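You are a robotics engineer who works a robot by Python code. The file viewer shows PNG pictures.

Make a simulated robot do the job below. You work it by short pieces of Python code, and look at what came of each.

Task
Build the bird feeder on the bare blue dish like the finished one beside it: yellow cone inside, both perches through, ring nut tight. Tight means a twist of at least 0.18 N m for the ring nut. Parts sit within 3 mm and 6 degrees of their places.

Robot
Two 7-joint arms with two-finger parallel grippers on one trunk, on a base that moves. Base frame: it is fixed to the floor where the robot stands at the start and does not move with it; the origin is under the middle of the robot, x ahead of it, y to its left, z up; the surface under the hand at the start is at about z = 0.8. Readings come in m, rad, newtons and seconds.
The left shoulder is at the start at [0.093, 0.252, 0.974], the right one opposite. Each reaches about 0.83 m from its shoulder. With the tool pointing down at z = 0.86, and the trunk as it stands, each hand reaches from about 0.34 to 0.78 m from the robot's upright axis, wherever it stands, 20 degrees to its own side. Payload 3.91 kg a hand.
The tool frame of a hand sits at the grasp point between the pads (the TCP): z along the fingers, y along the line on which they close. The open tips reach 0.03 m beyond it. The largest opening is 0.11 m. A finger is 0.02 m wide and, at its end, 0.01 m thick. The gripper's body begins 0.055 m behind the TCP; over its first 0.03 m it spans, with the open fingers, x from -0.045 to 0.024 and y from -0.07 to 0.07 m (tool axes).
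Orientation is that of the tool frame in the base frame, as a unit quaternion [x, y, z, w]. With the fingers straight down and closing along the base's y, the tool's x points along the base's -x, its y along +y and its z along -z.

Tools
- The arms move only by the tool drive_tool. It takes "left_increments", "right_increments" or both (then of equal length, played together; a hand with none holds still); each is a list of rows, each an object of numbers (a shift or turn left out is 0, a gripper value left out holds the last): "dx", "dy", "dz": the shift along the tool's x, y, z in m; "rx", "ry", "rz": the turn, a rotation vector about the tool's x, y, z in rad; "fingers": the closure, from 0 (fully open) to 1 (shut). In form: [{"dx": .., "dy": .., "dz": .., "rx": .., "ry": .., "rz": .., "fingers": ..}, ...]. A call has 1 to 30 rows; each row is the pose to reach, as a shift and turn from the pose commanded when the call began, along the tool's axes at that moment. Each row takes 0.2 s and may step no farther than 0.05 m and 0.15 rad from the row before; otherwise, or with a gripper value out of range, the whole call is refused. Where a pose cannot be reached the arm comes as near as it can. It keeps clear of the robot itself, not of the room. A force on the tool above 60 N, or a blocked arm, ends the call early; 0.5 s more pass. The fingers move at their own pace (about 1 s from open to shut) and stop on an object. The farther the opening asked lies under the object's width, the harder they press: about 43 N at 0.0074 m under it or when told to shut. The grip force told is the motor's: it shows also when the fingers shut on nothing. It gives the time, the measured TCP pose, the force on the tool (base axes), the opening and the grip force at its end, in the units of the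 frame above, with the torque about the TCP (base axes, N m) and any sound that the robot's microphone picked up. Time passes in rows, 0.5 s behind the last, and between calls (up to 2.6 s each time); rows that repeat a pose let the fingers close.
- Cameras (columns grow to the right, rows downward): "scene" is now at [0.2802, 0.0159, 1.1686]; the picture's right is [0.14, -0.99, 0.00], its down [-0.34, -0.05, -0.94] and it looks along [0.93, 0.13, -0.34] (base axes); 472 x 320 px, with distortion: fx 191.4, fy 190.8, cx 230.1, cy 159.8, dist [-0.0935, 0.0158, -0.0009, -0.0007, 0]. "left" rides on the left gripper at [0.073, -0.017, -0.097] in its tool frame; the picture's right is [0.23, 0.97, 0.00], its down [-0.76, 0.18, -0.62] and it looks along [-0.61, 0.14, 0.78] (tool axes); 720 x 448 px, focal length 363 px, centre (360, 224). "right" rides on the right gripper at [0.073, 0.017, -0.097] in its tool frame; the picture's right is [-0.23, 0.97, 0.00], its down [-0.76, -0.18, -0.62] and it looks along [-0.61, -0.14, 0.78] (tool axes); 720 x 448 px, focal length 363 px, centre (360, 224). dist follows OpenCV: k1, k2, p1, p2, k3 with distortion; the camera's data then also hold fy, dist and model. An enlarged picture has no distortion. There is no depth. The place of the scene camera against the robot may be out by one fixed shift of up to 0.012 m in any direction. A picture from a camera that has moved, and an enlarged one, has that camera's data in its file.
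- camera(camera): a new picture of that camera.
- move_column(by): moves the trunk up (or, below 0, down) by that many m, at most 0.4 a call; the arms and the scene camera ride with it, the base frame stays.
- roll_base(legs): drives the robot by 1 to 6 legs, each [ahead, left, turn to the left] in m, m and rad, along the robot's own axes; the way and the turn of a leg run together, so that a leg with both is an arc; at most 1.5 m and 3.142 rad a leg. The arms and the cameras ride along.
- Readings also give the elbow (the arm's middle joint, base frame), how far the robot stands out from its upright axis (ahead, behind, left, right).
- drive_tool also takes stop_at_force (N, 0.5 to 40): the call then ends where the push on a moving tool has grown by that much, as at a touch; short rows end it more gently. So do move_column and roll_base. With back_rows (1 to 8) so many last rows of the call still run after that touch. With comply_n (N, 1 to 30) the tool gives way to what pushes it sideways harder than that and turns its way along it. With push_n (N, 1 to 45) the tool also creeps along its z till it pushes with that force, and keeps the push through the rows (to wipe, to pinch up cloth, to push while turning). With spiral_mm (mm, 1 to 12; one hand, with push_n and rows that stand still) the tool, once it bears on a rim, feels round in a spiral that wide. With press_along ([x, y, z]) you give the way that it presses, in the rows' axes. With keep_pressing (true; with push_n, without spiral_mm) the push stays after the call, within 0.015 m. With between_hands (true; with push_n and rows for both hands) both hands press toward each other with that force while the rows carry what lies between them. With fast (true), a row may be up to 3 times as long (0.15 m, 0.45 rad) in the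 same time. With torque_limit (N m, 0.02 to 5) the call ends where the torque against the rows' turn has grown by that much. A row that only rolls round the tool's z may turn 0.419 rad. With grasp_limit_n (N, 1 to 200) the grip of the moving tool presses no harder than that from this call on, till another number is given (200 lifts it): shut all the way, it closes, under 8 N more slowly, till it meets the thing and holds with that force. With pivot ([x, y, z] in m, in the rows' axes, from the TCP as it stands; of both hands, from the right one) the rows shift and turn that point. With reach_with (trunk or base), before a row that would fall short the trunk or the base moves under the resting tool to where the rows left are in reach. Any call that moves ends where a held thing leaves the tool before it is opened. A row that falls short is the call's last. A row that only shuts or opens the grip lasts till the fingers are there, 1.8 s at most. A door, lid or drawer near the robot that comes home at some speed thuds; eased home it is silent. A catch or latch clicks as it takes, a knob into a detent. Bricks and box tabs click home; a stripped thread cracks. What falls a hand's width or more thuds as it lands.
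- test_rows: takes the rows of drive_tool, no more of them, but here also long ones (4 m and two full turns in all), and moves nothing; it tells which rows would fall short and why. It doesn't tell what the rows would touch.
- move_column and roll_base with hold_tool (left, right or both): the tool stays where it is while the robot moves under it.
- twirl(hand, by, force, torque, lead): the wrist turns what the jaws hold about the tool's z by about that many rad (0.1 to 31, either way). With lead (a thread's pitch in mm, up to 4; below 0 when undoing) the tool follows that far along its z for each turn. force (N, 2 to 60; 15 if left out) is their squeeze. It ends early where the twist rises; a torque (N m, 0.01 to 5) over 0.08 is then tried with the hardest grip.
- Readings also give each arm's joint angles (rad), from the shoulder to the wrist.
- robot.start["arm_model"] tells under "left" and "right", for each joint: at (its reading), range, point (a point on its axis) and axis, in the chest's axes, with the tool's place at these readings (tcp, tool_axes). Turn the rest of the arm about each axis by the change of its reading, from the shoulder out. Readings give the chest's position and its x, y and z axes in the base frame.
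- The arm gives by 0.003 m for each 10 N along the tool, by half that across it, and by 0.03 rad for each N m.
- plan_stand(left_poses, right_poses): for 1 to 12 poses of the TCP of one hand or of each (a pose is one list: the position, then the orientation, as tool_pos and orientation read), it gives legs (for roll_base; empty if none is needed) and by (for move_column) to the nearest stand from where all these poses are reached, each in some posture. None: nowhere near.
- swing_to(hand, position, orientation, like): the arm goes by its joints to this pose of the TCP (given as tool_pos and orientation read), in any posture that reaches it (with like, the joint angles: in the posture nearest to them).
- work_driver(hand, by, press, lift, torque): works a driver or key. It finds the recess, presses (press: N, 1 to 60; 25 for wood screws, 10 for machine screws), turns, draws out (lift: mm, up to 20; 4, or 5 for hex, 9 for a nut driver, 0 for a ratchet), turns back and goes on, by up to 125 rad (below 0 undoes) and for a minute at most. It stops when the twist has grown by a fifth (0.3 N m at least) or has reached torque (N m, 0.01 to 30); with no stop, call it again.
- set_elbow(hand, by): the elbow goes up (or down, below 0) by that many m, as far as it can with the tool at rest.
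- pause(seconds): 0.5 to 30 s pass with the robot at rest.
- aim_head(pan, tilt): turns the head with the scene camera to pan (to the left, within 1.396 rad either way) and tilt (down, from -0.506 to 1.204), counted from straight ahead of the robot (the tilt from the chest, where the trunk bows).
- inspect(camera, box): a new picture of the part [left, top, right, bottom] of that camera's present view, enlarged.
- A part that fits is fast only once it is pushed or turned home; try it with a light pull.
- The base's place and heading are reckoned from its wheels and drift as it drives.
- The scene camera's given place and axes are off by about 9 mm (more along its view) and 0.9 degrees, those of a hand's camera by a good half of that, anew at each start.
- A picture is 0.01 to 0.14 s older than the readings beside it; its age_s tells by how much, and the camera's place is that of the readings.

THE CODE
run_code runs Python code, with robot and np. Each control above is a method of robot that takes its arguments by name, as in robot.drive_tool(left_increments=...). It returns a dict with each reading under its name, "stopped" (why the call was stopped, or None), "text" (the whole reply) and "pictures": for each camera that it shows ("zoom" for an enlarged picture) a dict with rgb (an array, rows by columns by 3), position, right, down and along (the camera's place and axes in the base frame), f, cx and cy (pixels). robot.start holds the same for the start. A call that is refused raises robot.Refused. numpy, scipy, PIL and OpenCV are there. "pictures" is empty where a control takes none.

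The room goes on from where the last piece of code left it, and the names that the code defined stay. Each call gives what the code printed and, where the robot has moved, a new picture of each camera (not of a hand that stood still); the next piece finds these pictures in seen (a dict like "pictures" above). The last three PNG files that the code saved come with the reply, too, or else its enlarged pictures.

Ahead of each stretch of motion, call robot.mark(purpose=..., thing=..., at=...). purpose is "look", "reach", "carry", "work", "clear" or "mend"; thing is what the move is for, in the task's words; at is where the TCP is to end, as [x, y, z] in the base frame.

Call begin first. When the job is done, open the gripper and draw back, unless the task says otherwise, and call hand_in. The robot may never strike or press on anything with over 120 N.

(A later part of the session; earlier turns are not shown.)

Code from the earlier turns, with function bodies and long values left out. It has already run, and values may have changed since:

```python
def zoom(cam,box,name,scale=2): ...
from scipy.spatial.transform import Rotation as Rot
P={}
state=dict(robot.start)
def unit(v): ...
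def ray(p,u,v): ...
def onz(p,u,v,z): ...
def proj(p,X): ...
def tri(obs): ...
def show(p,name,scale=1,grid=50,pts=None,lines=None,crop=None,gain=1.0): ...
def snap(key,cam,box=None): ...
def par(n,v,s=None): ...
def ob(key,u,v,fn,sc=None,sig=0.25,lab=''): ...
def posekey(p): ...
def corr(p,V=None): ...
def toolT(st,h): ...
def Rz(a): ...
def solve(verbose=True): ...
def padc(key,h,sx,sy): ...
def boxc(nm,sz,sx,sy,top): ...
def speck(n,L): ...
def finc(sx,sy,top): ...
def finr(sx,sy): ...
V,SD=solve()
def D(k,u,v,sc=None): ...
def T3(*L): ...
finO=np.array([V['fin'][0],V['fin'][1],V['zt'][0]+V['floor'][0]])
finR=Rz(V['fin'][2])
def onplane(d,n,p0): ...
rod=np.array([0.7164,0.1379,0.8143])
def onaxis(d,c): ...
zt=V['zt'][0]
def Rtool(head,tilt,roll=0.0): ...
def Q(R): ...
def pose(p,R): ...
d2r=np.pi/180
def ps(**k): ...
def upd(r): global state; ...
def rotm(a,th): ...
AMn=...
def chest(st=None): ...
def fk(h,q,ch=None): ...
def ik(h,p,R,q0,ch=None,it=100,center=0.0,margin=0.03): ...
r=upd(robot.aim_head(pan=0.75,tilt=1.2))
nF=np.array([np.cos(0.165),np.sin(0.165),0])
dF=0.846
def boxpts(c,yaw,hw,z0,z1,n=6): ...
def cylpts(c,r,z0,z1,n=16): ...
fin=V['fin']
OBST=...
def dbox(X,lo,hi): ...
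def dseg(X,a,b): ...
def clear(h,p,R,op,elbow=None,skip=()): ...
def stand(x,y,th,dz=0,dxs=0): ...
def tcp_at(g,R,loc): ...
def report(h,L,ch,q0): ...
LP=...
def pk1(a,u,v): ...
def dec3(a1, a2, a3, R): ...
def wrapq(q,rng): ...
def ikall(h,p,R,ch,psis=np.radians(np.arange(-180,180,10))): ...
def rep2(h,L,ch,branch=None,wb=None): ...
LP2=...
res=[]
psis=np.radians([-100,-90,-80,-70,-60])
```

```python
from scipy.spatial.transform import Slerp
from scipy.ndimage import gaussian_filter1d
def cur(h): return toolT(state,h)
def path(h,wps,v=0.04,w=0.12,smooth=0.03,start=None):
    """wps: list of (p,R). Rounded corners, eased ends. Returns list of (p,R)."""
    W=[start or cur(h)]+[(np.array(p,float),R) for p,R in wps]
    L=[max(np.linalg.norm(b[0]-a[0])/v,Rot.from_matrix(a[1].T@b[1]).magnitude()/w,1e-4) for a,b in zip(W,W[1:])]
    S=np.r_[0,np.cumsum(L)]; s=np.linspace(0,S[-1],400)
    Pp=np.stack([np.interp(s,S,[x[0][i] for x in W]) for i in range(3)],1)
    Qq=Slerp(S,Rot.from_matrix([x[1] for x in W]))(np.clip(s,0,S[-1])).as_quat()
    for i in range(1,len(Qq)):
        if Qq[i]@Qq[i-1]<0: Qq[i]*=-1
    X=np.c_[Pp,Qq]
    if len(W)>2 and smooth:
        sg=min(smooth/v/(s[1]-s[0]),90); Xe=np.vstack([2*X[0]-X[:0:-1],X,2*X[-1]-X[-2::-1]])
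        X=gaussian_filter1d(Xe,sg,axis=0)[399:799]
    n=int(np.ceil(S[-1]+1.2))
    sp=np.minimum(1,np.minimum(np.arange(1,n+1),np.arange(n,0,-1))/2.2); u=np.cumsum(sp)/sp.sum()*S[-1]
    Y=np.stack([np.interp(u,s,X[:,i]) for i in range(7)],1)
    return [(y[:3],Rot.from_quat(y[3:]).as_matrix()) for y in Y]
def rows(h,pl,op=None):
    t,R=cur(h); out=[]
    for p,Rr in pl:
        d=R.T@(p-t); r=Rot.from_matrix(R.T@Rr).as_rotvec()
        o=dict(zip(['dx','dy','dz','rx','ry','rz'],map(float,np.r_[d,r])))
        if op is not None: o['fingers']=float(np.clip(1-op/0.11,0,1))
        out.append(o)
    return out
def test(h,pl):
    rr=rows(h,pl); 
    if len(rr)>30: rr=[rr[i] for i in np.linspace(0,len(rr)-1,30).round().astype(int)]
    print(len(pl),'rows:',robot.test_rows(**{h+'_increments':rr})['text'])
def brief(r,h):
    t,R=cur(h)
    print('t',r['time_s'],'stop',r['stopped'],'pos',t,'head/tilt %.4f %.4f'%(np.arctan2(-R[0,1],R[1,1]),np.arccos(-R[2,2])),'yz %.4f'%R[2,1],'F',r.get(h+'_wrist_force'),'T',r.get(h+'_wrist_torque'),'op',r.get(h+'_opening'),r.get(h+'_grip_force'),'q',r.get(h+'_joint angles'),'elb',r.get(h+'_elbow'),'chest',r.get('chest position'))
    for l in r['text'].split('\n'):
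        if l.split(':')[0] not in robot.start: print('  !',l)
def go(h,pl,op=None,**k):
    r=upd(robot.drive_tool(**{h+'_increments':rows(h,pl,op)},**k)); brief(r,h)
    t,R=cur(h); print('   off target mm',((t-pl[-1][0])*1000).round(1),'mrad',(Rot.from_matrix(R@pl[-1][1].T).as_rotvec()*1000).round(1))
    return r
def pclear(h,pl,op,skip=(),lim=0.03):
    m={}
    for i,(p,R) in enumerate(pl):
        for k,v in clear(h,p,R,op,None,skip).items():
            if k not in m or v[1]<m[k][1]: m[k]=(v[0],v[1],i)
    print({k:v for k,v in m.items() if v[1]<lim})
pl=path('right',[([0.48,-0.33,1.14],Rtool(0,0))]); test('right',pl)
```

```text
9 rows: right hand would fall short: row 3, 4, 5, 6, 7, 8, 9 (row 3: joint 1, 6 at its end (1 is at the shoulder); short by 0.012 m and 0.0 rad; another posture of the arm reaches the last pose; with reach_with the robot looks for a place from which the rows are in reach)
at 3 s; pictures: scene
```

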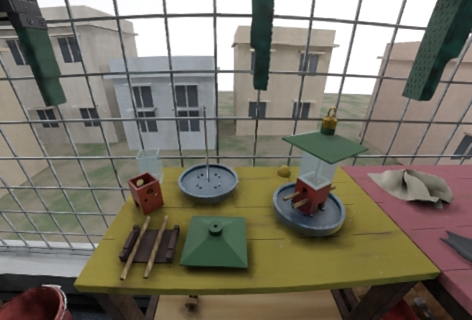

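```python
pl=path('right',[([0.50,-0.32,1.04],Rtool(0,10*d2r))]); test('right',pl); pclear('right',pl,0.11,lim=0.08)
RP=[('nutpick',[0.831,-0.174,0.803],Rtool(0.9,0),[0,0,0.03],0.045,()),
    ('nutup',[0.80,-0.1,1.07],Rtool(0.7,0),[0,0,0.03],0.027,()),
    ('twirl',[0.7164,0.1379,1.045],Rtool(0.4,0),[0,0,0.03],0.027,('rod',))]
for s in [(0.08,-0.1,0.6,0.0),(0.08,-0.1,0.6,0.1),(0.08,-0.1,0.8,0.1),(0.08,-0.05,0.8,0.15,-0.03)]:
    print(s); rep2('right',RP,stand(*s),wb=1)
```

```text
9 rows: every row is in reach
{}
(0.08, -0.1, 0.6, 0.0)
nutpick d 0.539  N psi[-100,-29] mg 0.27 @-50 [ 2.7 -0.1  2.2  1.3  0.9  1.2  1.8] {'fin': ('fore', -0.043), 'fence': ('g', -0.017)} F psi[29,50] mg 0.13 @40 [-0.1  2.4  0.2  1.3 -0.8  1.1  2.9] {'fence': ('g', -0.017)}
nutup d 0.611  N psi[-80,-59] mg 0.08 @-70 [ 2.9 -0.1  1.8  0.8  1.   1.9  2.3] {'fence': ('g', 0.006)}
twirl d 0.641  N psi[-70,80] mg 0.09 @40 [ 2.8 -0.  -2.4  0.3 -0.7  1.9 -2.7] {}
(0.08, -0.1, 0.6, 0.1)
nutpick d 0.539  N psi[-100,-29] mg 0.34 @-50 [ 2.5 -0.1  2.2  1.3  1.1  1.1  1.8] {'fin': ('fore', -0.013), 'fence': ('g', -0.017)} F psi[20,50] mg 0.11 @29 [-0.3  2.5  0.2  1.3 -0.7  0.9  2.8] {'fence': ('g', -0.017)}
nutup d 0.566  N psi[-100,100] mg 0.13 @-70 [ 2.8 -0.3  1.8  1.2  1.1  1.7  2.2] {'fence': ('g', 0.006)} F psi[70,100] mg 0.11 @90 [-0.4  2.3  1.4  1.2 -1.3  1.9 -2.9] {'fence': ('g', 0.006)}
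twirl d 0.603  N psi[29,100] mg 0.29 @70 [ 2.7  0.3 -1.9  0.9 -1.1  1.7 -2.3] {}
(0.08, -0.1, 0.8, 0.1)
nutpick d 0.508  N psi[-100,-10] mg 0.49 @-59 [2.5 0.1 2.  1.5 1.3 1.1 1.6] {'fin': ('fore', 0.003), 'fence': ('g', -0.017)} F psi[0,50] mg 0.21 @20 [-0.   2.4 -0.3  1.5 -0.5  0.7  2.7] {'fence': ('g', -0.017)}
nutup d 0.531  N psi[-100,100] mg 0.23 @-80 [ 2.7 -0.1  1.5  1.4  1.2  1.8  1.9] {'fence': ('g', 0.006)} F psi[70,100] mg 0.13 @90 [-0.   2.   1.   1.4 -1.3  1.9 -2.8] {'fence': ('g', 0.006)}
twirl d 0.555  N psi[-50,100] mg 0.25 @80 [ 2.7  0.7 -1.8  1.2 -1.2  1.7 -2.2] {} F psi[70,100] mg 0.09 @90 [-0.6  2.5  1.5  1.2 -1.4  1.8 -2.1] {}
(0.08, -0.05, 0.8, 0.15, -0.03)
nutpick d 0.534  N psi[-100,100] mg 0.58 @-70 [2.3 0.2 2.  1.4 1.4 1.2 1.5] {'fin': ('fore', 0.004), 'fence': ('g', -0.017)} F psi[-10,70] mg 0.31 @20 [-0.2  2.3 -0.2  1.4 -0.5  0.7  2.6] {'fence': ('g', -0.017)}
nutup d 0.527  N psi[-100,100] mg 0.31 @-80 [ 2.6 -0.1  1.5  1.4  1.2  1.7  1.9] {'fence': ('g', 0.006)} F psi[29,100] mg 0.08 @100 [-0.4  1.9  1.4  1.4 -1.5  1.9 -2.9] {'fence': ('g', 0.006)}
twirl d 0.537  N psi[-50,100] mg 0.30 @80 [ 2.7  0.8 -1.9  1.4 -1.3  1.7 -2.2] {} F psi[50,100] mg 0.21 @90 [-0.6  2.4  1.5  1.4 -1.4  1.8 -2.2] {}
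at 3 s; pictures: scene
```

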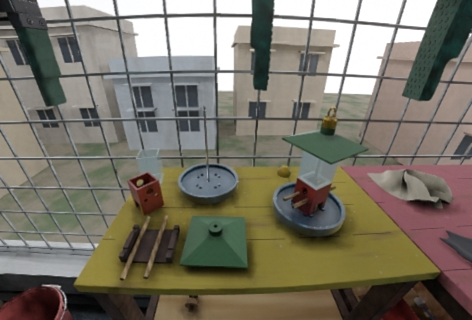

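```python
robot.mark(purpose='clear',thing='right hand out of the way of the head and the left arm',at=[0.50,-0.32,1.04])
r=go('right',pl)
robot.mark(purpose='look',thing='room for the base',at=[0.50,-0.32,1.04])
r=upd(robot.aim_head(pan=-0.3,tilt=1.2)); print(r['head pan, tilt'],r['stands out'],r['text'][-40:])
show(snap('s2','scene'),'z1.png',2.5,gain=1.6)
snap('r2','right')
print(P['s2']['position'],P['s2']['along'])
```

```text
t 5.4 stop None pos [ 0.4996 -0.3202  1.0408] head/tilt 0.0037 0.1683 yz -0.0043 F [0.7, 0.0, 0.4] T [0.01, 0.04, 0.01] op 0.1101 0.1 q [2.726, 0.976, -1.452, 1.747, -1.304, 1.925, -2.316] elb [0.2726, -0.5094, 1.0789] chest [0.0772, 0.0008, 0.9857]
  ! right joints allow a turn about the tool's z of: [5.236, -0.698]
   off target mm [-0.4 -0.2  0.8] mrad [-4.3  6.3  3.6]
[-0.298, 1.197] [0.534, 0.322, 0.527, 0.582] 0.7969]]
head pan, tilt: [-0.298, 1.197]
[ 0.2271 -0.0191  1.0867] [ 0.3482 -0.1068 -0.9313]
at 7 s; pictures: scene, right, z1.png
```

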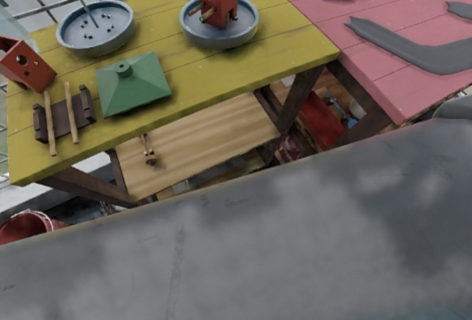

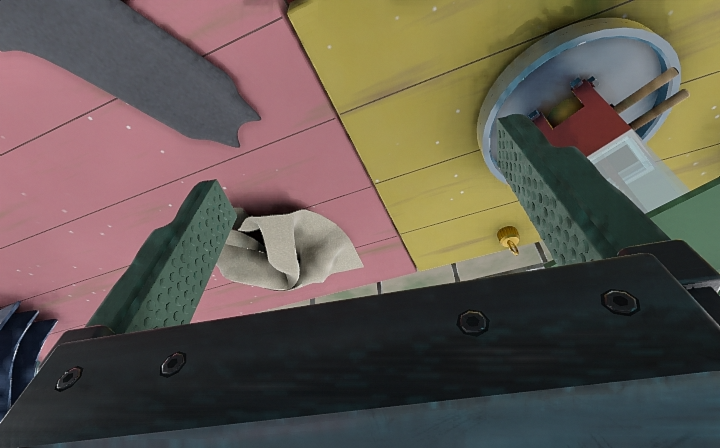

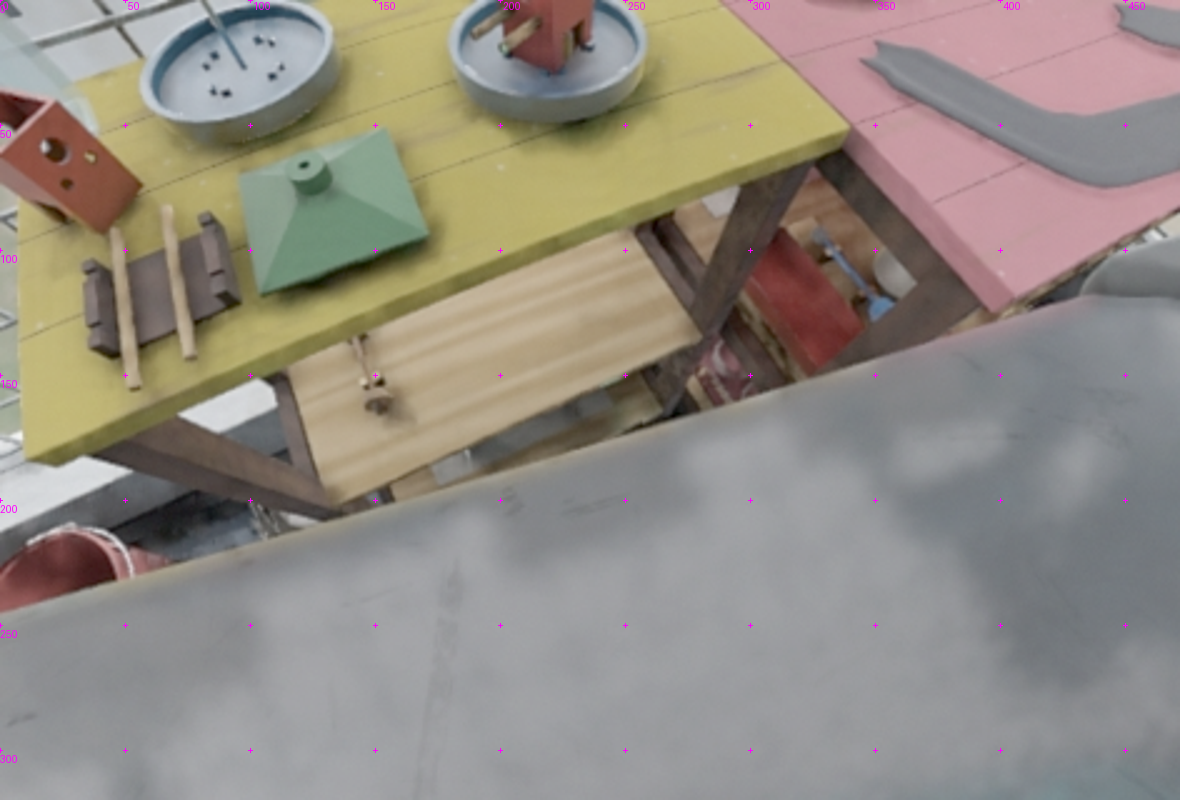

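```python
for u,v in [(1010,298),(1178,208),(851,128),(28,459)]: print(onz(*D('s2',u,v,2.5),0.8))
for u,v in [(668,415),(985,310),(0,612),(600,440),(1079,297)]: print('floor',onz(*D('s2',u,v,2.5),0.0))
show(snap('r2_nut','right',[440,205,560,280]),'z1.png',1.5)
show(snap('r2_fin','right',[500,50,700,175]),'z2.png',1.5)
show(snap('s2_r','scene',[330,60,472,160]),'z3.png',2)
```

```text
[ 0.3017 -0.4014  0.8   ]
[ 0.3374 -0.6395  0.8   ]
[ 0.4976 -0.369   0.8   ]
[0.3865 0.3107 0.8   ]
floor [ 0.5096 -0.3558  0.    ]
floor [ 0.5316 -1.362   0.    ]
floor [0.4975 1.2657 0.    ]
floor [ 0.4986 -0.1786  0.    ]
floor [ 0.4833 -1.713   0.    ]
at 7 s; pictures: z1.png, z2.png, z3.png
```

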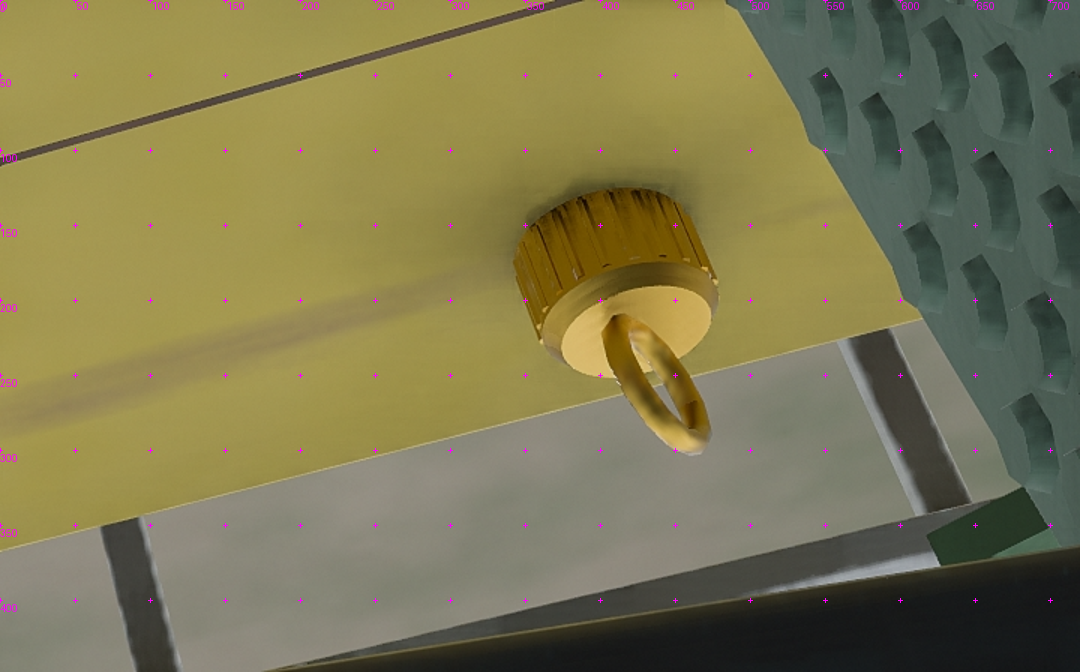

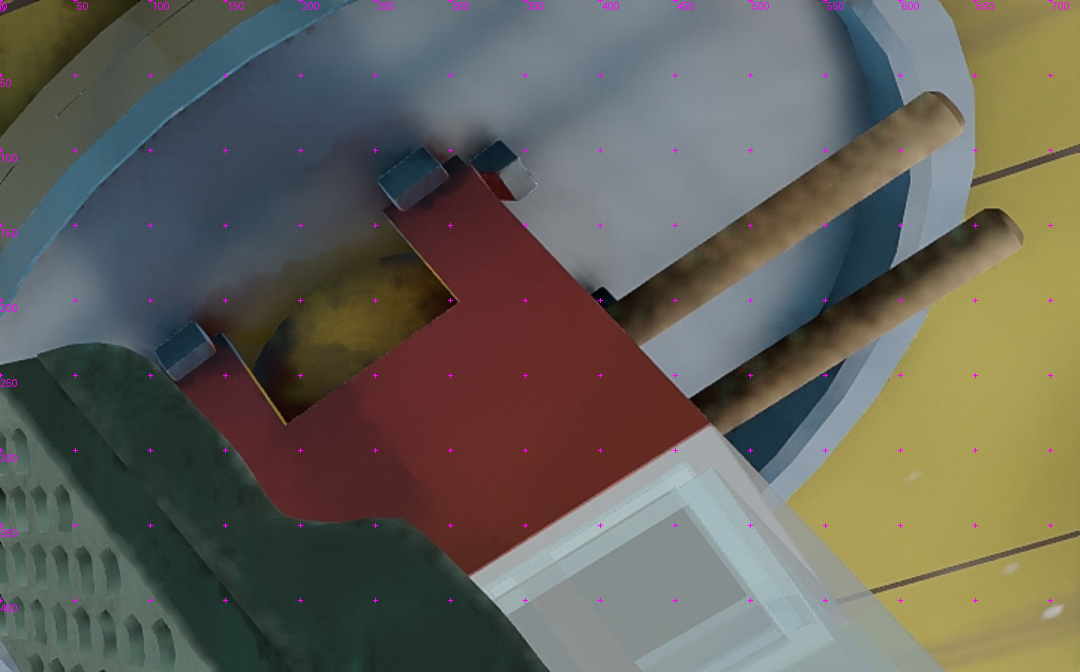

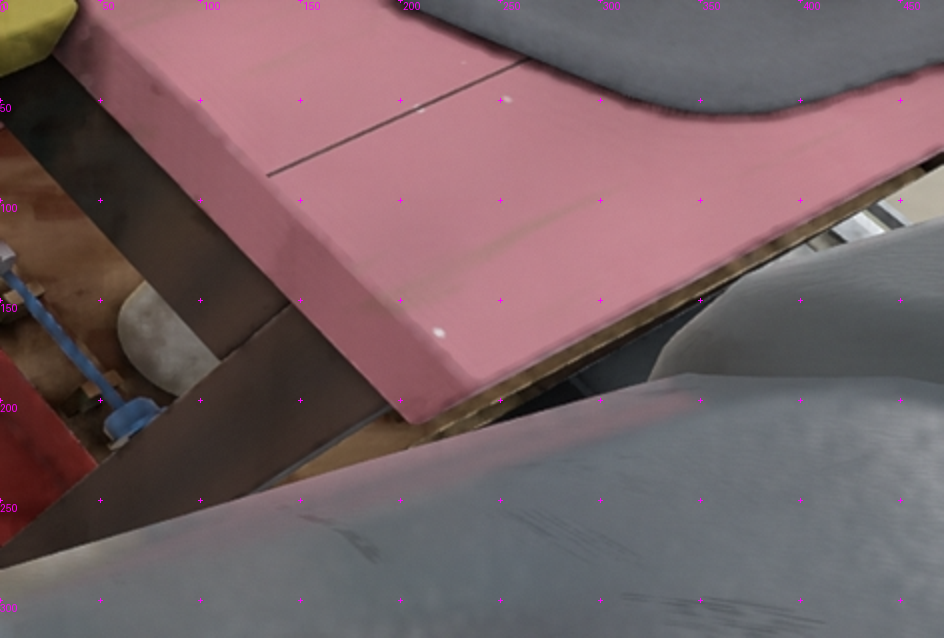

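```python
print('nut top',onz(*D('r2_nut',636,332),zt+0.018), T3(('r2_nut',657,385),('s0_cone',517,215)))
def ps(**k):
    try:
        r=robot.plan_stand(**k); print(r['text'].replace('\n',' '))
    except robot.Refused as e: print('refused',e)
for x in [0.85,0.9,0.95,1.0,1.1,1.2]:
    print(x,end=' '); ps(left_poses=[pose([x,0.1,0.9],Rtool(0,0))])
allL=[pose(tcp_at(g,R,loc),R) for nm,g,R,loc,op,skip in LP2]
ps(left_poses=allL[:1]); ps(left_poses=allL[:3]); ps(left_poses=allL[:6]); ps(left_poses=allL[:12]); ps(left_poses=allL[3:])
```

```text
nut top [ 0.8292 -0.1733  0.8188] (array([ 0.8301, -0.173 ,  0.8287]), [0.26, 0.26])
0.85 legs: [[0.15, -0.075, 0.0], [0.0, 0.0, -0.524]] by: 0.0
0.9 legs: [[0.15, -0.075, 0.0], [0.0, 0.0, -1.047]] by: 0.0
0.95 legs: [[0.15, -0.075, 0.0], [0.0, 0.0, -1.047]] by: 0.1
1.0 legs: [[0.15, -0.075, 0.0], [0.0, 0.0, -1.047]] by: 0.1
1.1 legs: None by: None
1.2 legs: None by: None
legs: [[0.15, -0.15, 0.0]] by: 0.0
legs: [[0.15, -0.15, 0.0]] by: 0.0
legs: [[0.15, -0.075, 0.0]] by: 0.0
legs: [[0.075, -0.15, 0.0], [0.0, 0.0, -0.262]] by: 0.2
legs: [[0.075, -0.075, 0.0]] by: 0.2
at 7 s; pictures: scene
```

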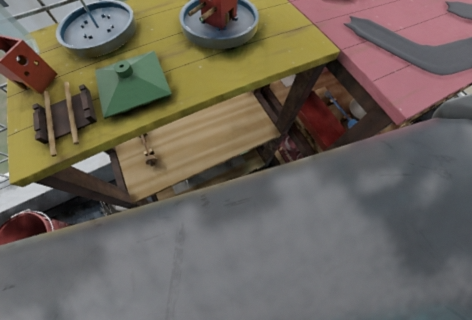

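```python
robot.mark(purpose='reach',thing='yellow cone',at=[0.805,-0.08,0.832])
r=upd(robot.move_column(by=0.2)); print(r['text'])
```

```text
time_s: 9.8
left_tool_pos: [0.4446, 0.2944, 1.3282]
left_orientation: [0.001, 1.0, 0.0, -0.001]
left_wrist_force: [-0.2, 0.1, 0.5]
left_wrist_torque: [-0.01, -0.04, -0.01]
left_opening: 0.11
left_grip_force: 0.1
left_joint angles: [0.04, 2.548, 0.744, 1.421, 2.449, -1.78, 0.504]
left_elbow: [0.1782, 0.4241, 1.431]
right_tool_pos: [0.5015, -0.3201, 1.2408]
right_orientation: [-0.002, 0.996, 0.001, 0.088]
right_wrist_force: [0.6, -0.8, -0.3]
right_wrist_torque: [0.01, 0.03, -0.02]
right_opening: 0.1101
right_grip_force: 0.1
right_joint angles: [2.314, 0.88, -1.262, 1.593, -1.445, 2.0, -2.386]
right_elbow: [0.2694, -0.491, 1.2558]
trunk travel left (down, up): [-0.432, 0.082]
robot x, y, heading: [-0.0019, 0.0006, 0.001]
stands out: [0.535, 0.28, 0.502, 0.565]
chest position: [0.037, 0.0008, 1.1801]
chest axes: [[0.9196, 0.0, -0.3928], [0.0, 1.0, 0.0001], [0.3928, -0.0001, 0.9196]]
head pan, tilt: [-0.298, 1.199]
at 10 s; pictures: scene, right, left
```

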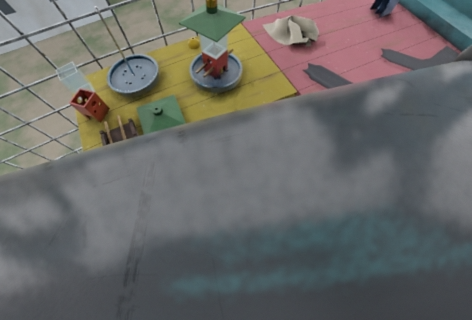

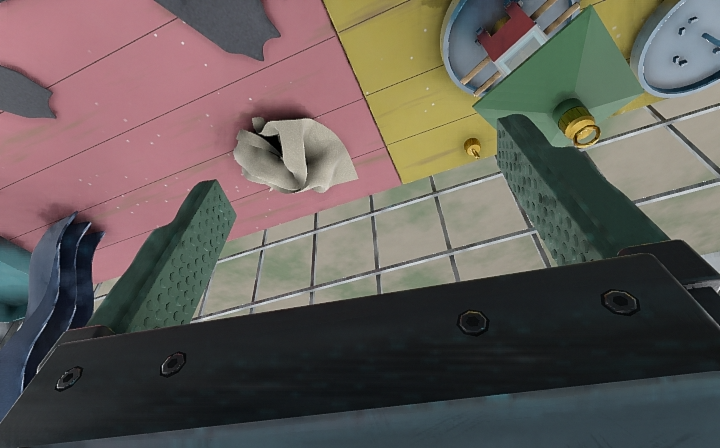

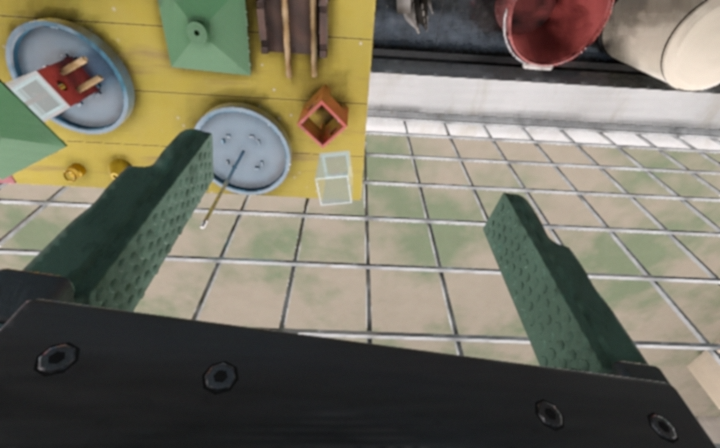

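```python
show(snap('l3_a','left',[250,80,370,155]),'z1.png',1.5)
show(snap('l3_b','left',[150,5,270,80]),'z2.png',1.5)
show(snap('l3_c','left',[0,48,120,123]),'z3.png',1.5)
snap('l3_d','left',[180,110,300,185]); snap('l3_e','left',[180,180,380,305]); snap('l3_f','left',[30,135,150,210]); snap('r3_a','right',[455,0,615,100]); snap('r3_b','right',[400,130,560,230]); snap('r3_c','right',[600,0,720,75])
CH1=(np.array([0.039,0,1.1801]),np.array(state['chest axes']).T)
def stand(x,y,th): return np.array([x,y,0])+Rz(th)@CH1[0],Rz(th)@CH1[1]
for s in [(0.075,-0.15,-0.262),(0.075,-0.17,-0.45),(0.09,-0.15,-0.35)]:
    print(s); rep2('left',LP2,stand(*s),wb=-1)
```

```text
(0.075, -0.15, -0.262)
conepick d 0.580  N psi[-100,100] mg 1.04 @-90 [ 1.6  0.6 -1.5  1.1  1.6 -0.7 -0.4] {'fence': ('g', 0.012)}
conetop d 0.443  N psi[-100,100] mg 0.70 @-100 [ 1.7  1.4 -1.1  1.8  1.5 -1.2  0.1] {} F psi[-90,-40] mg 0.70 @-80 [-0.2  1.8  0.6  1.8  1.8 -0.9  0. ] {}
conedown d 0.471  N psi[-100,100] mg 0.83 @-100 [ 0.8  1.2 -0.5  1.7  1.2 -0.8 -0. ] {'rod': ('body', 0.006), 'red': ('cam', 0.007)} F psi[-59,-10] mg 0.43 @-40 [-0.7  2.1  0.2  1.7  1.5 -0.   0.4] {'rod': ('body', 0.006), 'red': ('cam', 0.007)}
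redpick d 0.375  N psi[-100,70] mg 0.43 @-80 [ 1.4  1.5 -1.4  2.1  0.7 -1.5  2. ] {} F psi[-70,-20] mg 0.43 @-59 [-0.5  1.9  0.3  2.1  0.8 -1.3  2.2] {}
redtop d 0.414  N psi[-100,40] mg 0.46 @-90 [ 2.5  1.2 -1.9  1.9  1.2 -1.4  1.1] {} F psi[-100,-40] mg 0.58 @-80 [-0.3  2.   0.9  1.9  1.3 -1.3  1.2] {}
reddown d 0.416  N psi[-100,50] mg 0.59 @-100 [ 1.1  1.2 -0.9  1.9  0.7 -1.3  1.2] {'rod': ('body', 0.008)} F psi[-70,-29] mg 0.43 @-59 [-0.7  2.1  0.6  1.9  0.8 -0.9  1.7] {'rod': ('body', 0.008)}
perchpick d 0.264  N psi[-100,100] mg 0.03 @-100 [-0.6  0.7  0.6  2.5  0.6 -1.2  0.7] {} F psi[-100,10] mg 0.03 @-100 [ 2.5  2.5 -2.5  2.5  0.6 -1.2  0.7] {}
perchin d 0.396  N psi[-100,50] mg 0.51 @-100 [ 1.   1.2 -0.8  2.   0.8 -1.4  1.2] {'dish': ('fing+', 0.022)} F psi[-70,-29] mg 0.46 @-59 [-0.7  2.   0.6  2.   1.  -0.9  1.6] {'dish': ('fing+', 0.022)}
tubepick d 0.454  N psi[-100,100] mg 0.75 @-100 [ 0.4  1.3 -0.   1.8  0.8 -1.1  0.9] {} F psi[-70,0] mg 0.75 @-59 [-0.3  1.8  0.1  1.8  0.9 -0.7  1.4] {}
tubetop d 0.419  N psi[-100,40] mg 0.41 @-100 [ 2.2  1.2 -1.4  1.9  1.2 -1.6  1.1] {} F psi[-100,-40] mg 0.58 @-80 [-0.2  2.   0.8  1.9  1.4 -1.3  1.2] {}
roofpick d 0.276  N psi[-100,-70] mg 0.07 @-100 [ 0.7  1.2 -0.7  2.4  0.6 -1.5  1.4] {} F psi[-70,-29] mg 0.07 @-70 [-1.   1.9  0.8  2.4  0.7 -1.2  1.9] {}
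rooftop d 0.448  N psi[-100,50] mg 0.51 @-90 [ 2.4  1.2 -1.8  1.8  1.4 -1.5  1. ] {} F psi[-100,-40] mg 0.56 @-80 [-0.4  2.   0.9  1.8  1.5 -1.4  1.1] {}
perchpick2 d 0.249 
(0.075, -0.17, -0.45)
conepick d 0.538  N psi[-100,100] mg 1.17 @-100 [ 1.2  1.  -1.   1.3  1.4 -0.8 -0.3] {'fence': ('g', 0.012)} F psi[-50,-20] mg 0.12 @-29 [-0.9  2.4  0.3  1.3 -2.7 -0.2 -1.6] {'fence': ('g', 0.012)}
conetop d 0.422  N psi[-100,90] mg 0.40 @59 [ 2.5  0.   1.8  1.9 -1.4 -1.5 -2. ] {} F psi[-100,-20] mg 0.61 @-100 [ 2.2  1.8 -1.6  1.9  1.6 -1.2 -0. ] {}
conedown d 0.452  N psi[-100,100] mg 0.74 @-100 [-0.1  1.1  0.4  1.8  1.2 -0.8 -0.2] {'rod': ('body', 0.006), 'red': ('cam', 0.007)} F psi[-70,10] mg 0.74 @-59 [ 0.6  1.7 -0.8  1.8  1.5 -0.3  0. ] {'rod': ('body', 0.006), 'red': ('cam', 0.007)}
redpick d 0.354  N psi[-100,100] mg 0.35 @-100 [-0.4  1.1  0.6  2.2  0.5 -1.6  1.6] {} F psi[-100,-10] mg 0.35 @-80 [ 2.2  1.9 -2.2  2.2  0.7 -1.4  1.9] {}
redtop d 0.382  N psi[40,100] mg 0.14 @50 [ 2.7 -0.3  2.   2.1 -1.6 -0.8 -1.2] {} F psi[-100,-40] mg 0.45 @-100 [ 1.5  1.6 -0.8  2.1  1.2 -1.5  1. ] {}
reddown d 0.384  N psi[-100,100] mg 0.46 @-100 [ 0.   1.2  0.2  2.   0.7 -1.3  1.1] {'rod': ('body', 0.008)} F psi[-70,-10] mg 0.46 @-70 [ 0.3  1.7 -0.4  2.   0.7 -1.   1.5] {'rod': ('body', 0.008)}
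perchpick d 0.274  N psi[-100,100] mg 0.06 @-100 [-0.8  0.3  0.9  2.5  0.8 -1.1  0.3] {} F psi[-70,59] mg 0.06 @-59 [ 1.8  2.4 -2.3  2.5  0.5 -0.7  1. ] {}
perchin d 0.366  N psi[-100,100] mg 0.39 @-100 [-0.1  1.2  0.3  2.1  0.8 -1.4  1.1] {'dish': ('fing+', 0.022)} F psi[-80,-10] mg 0.39 @-70 [ 0.7  1.7 -0.8  2.1  0.9 -1.   1.4] {'dish': ('fing+', 0.022)}
tubepick d 0.442  N psi[-100,100] mg 0.70 @-100 [-0.4  1.1  0.8  1.8  0.8 -1.1  0.8] {} F psi[-100,20] mg 0.70 @-70 [ 1.7  1.8 -1.7  1.8  0.9 -0.7  1.1] {}
tubetop d 0.388  N psi[40,100] mg 0.14 @100 [ 2.  -0.3  1.2  2.  -1.2 -1.6 -1.1] {} F psi[-100,-40] mg 0.48 @-90 [ 0.8  1.8 -0.2  2.   1.3 -1.4  1.1] {}
roofpick d 0.243 
rooftop d 0.416  N psi[29,100] mg 0.21 @50 [ 2.7 -0.2  2.   1.9 -1.8 -0.9 -1. ] {} F psi[-100,-29] mg 0.59 @-80 [ 0.6  1.9 -0.1  1.9  1.5 -1.3  1. ] {}
perchpick2 d 0.251 
(0.09, -0.15, -0.35)
conepick d 0.546  N psi[-100,100] mg 1.21 @-100 [ 1.4  0.8 -1.2  1.3  1.4 -0.8 -0.2] {'rod': ('fore', 0.026), 'fence': ('g', 0.012)} F psi[-50,-40] mg 0.08 @-50 [-1.1  2.4  0.7  1.3  2.3 -0.3 -0.5] {'fence': ('g', 0.012)}
conetop d 0.414  N psi[-100,100] mg 0.58 @-100 [-0.1  1.5  0.7  1.9  1.6 -1.2  0.1] {} F psi[-90,-40] mg 0.58 @-90 [ 0.9  1.7 -0.4  1.9  1.6 -1.   0.1] {}
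conedown d 0.444  N psi[-100,100] mg 0.71 @-100 [ 0.3  1.2 -0.   1.8  1.2 -0.8 -0. ] {'rod': ('body', 0.006), 'red': ('cam', 0.007)} F psi[-59,0] mg 0.68 @-50 [-0.5  1.9  0.1  1.8  1.2 -0.2  0.5] {'rod': ('body', 0.006), 'red': ('cam', 0.007)}
redpick d 0.347  N psi[-100,90] mg 0.32 @-90 [-0.3  1.3  0.3  2.2  0.6 -1.6  1.9] {} F psi[-80,-10] mg 0.32 @-70 [ 0.9  1.7 -1.   2.2  0.7 -1.4  2.1] {}
redtop d 0.382  N psi[-100,50] mg 0.41 @-100 [ 2.2  1.4 -1.4  2.1  1.2 -1.6  1.1] {} F psi[-100,-40] mg 0.45 @-90 [-0.1  1.8  0.8  2.1  1.3 -1.5  1.2] {}
reddown d 0.384  N psi[-100,59] mg 0.46 @-100 [ 0.6  1.2 -0.4  2.1  0.6 -1.3  1.2] {'rod': ('body', 0.008)} F psi[-70,-20] mg 0.46 @-59 [-0.5  1.9  0.3  2.1  0.7 -0.9  1.7] {'rod': ('body', 0.008)}
perchpick d 0.254 
perchin d 0.365  N psi[-100,59] mg 0.39 @-100 [ 0.5  1.2 -0.3  2.1  0.8 -1.4  1.2] {'dish': ('fing+', 0.022)} F psi[-70,-20] mg 0.39 @-70 [-0.7  1.8  0.6  2.1  0.9 -1.   1.5] {'dish': ('fing+', 0.022)}
tubepick d 0.429  N psi[-100,100] mg 0.64 @-100 [-0.2  1.2  0.5  1.9  0.8 -1.1  0.9] {} F psi[-90,0] mg 0.64 @-70 [ 1.3  1.7 -1.4  1.9  0.9 -0.8  1.3] {}
tubetop d 0.388  N psi[-100,40] mg 0.39 @-100 [ 2.4  1.4 -1.6  2.   1.2 -1.6  1.1] {} F psi[-100,-40] mg 0.48 @-90 [-0.1  1.8  0.8  2.   1.3 -1.5  1.1] {}
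roofpick d 0.246 
rooftop d 0.416  N psi[-100,59] mg 0.36 @-100 [ 2.1  1.4 -1.4  1.9  1.3 -1.7  1. ] {} F psi[-100,-40] mg 0.59 @-80 [-0.   1.9  0.5  1.9  1.5 -1.4  1.1] {}
perchpick2 d 0.235
at 10 s; pictures: z1.png, z2.png, z3.png
```

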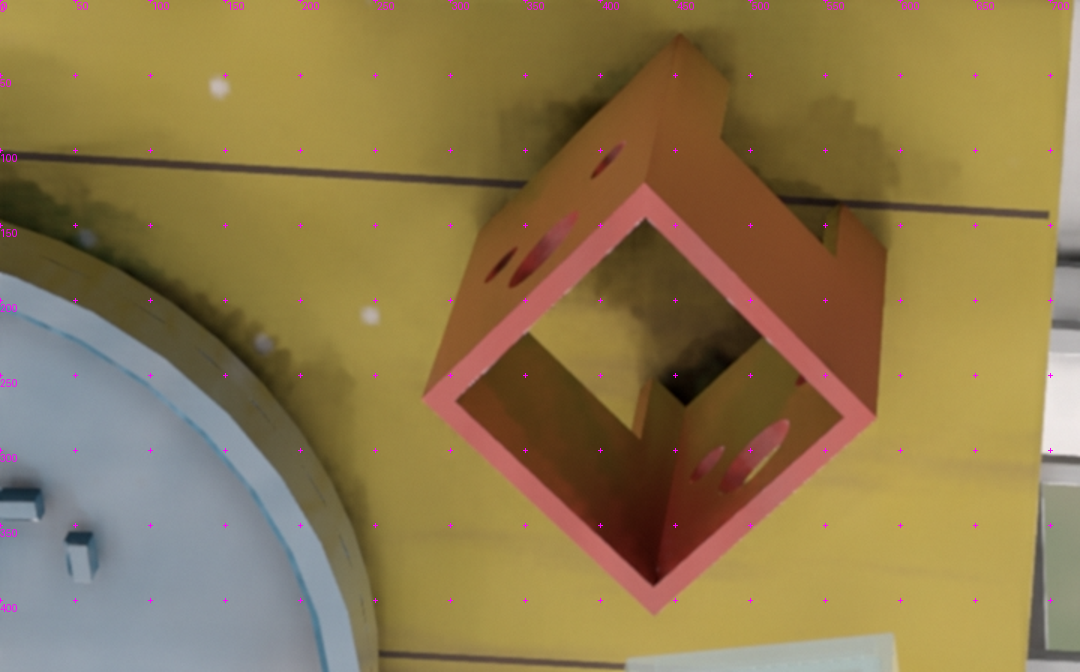

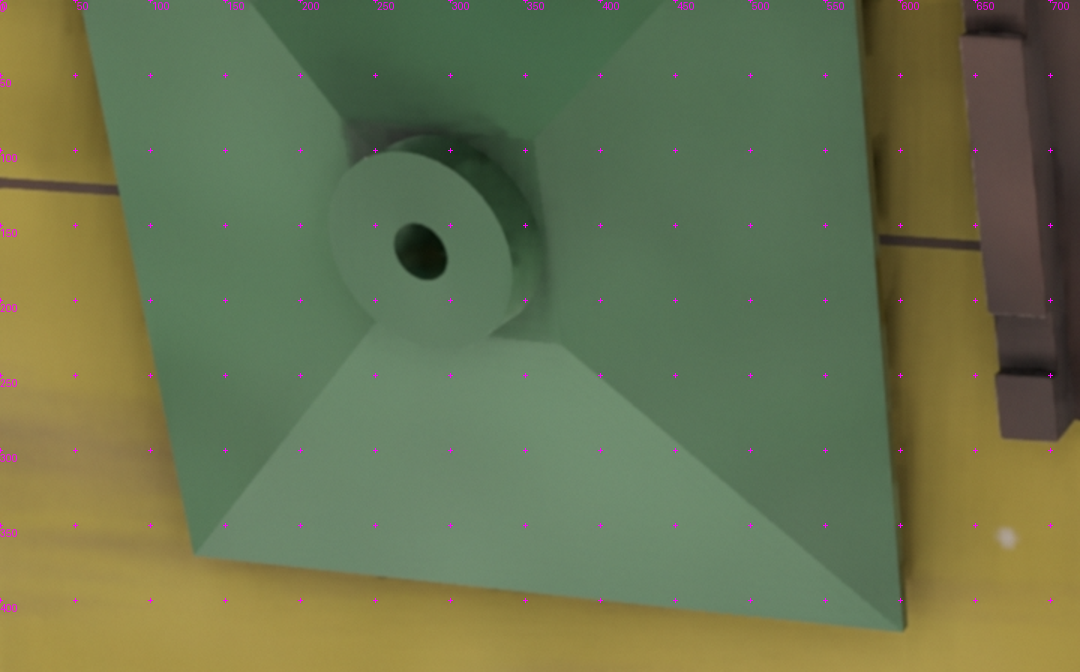

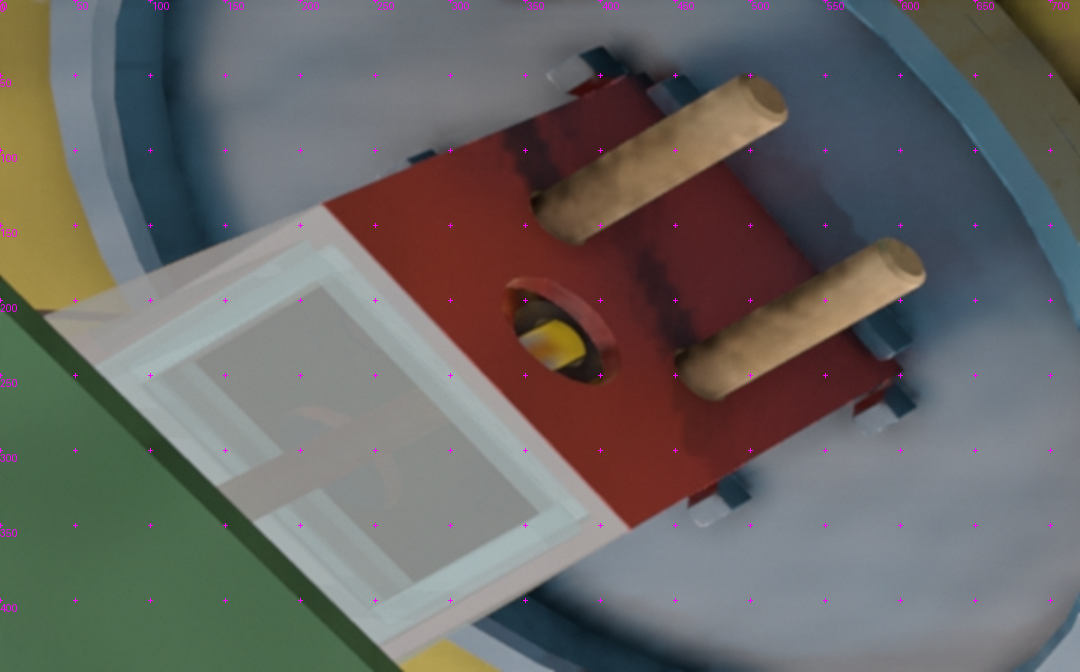

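```python
show(P['l3_d'],'z1.png',1.5);show(P['l3_e'],'z2.png',1.5);show(P['l3_f'],'z3.png',1.5)
```

```text
at 10 s; pictures: z1.png, z2.png, z3.png
```

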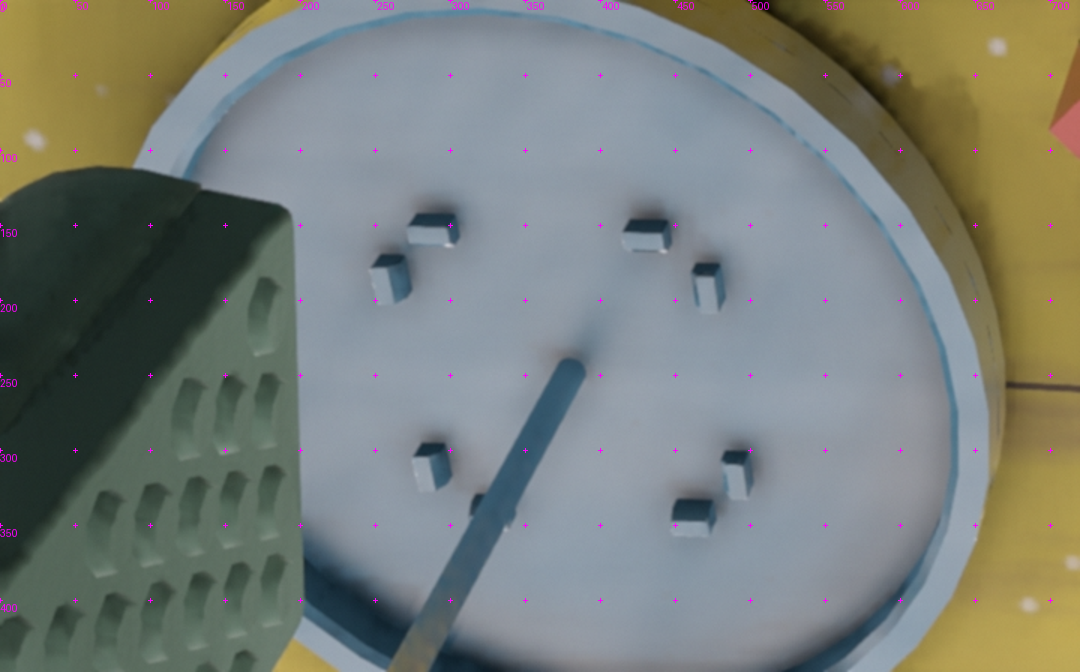

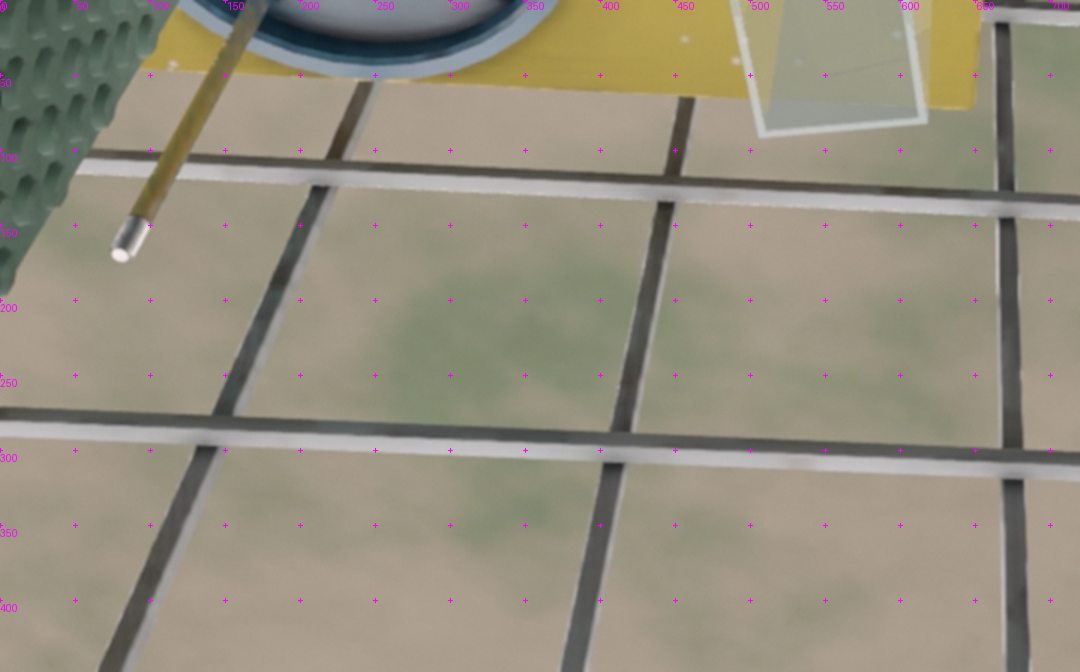

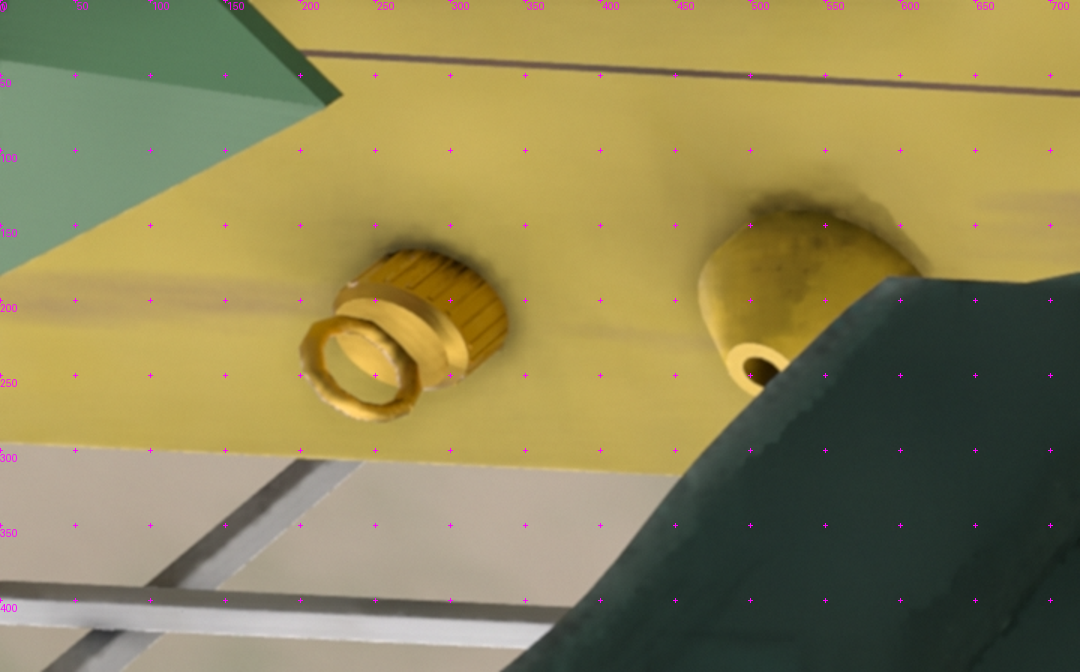

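```python
show(P['r3_a'],'z1.png',1.5);show(P['r3_b'],'z2.png',1.5);show(P['r3_c'],'z3.png',1.5)
```

```text
at 10 s; pictures: z1.png, z2.png, z3.png
```

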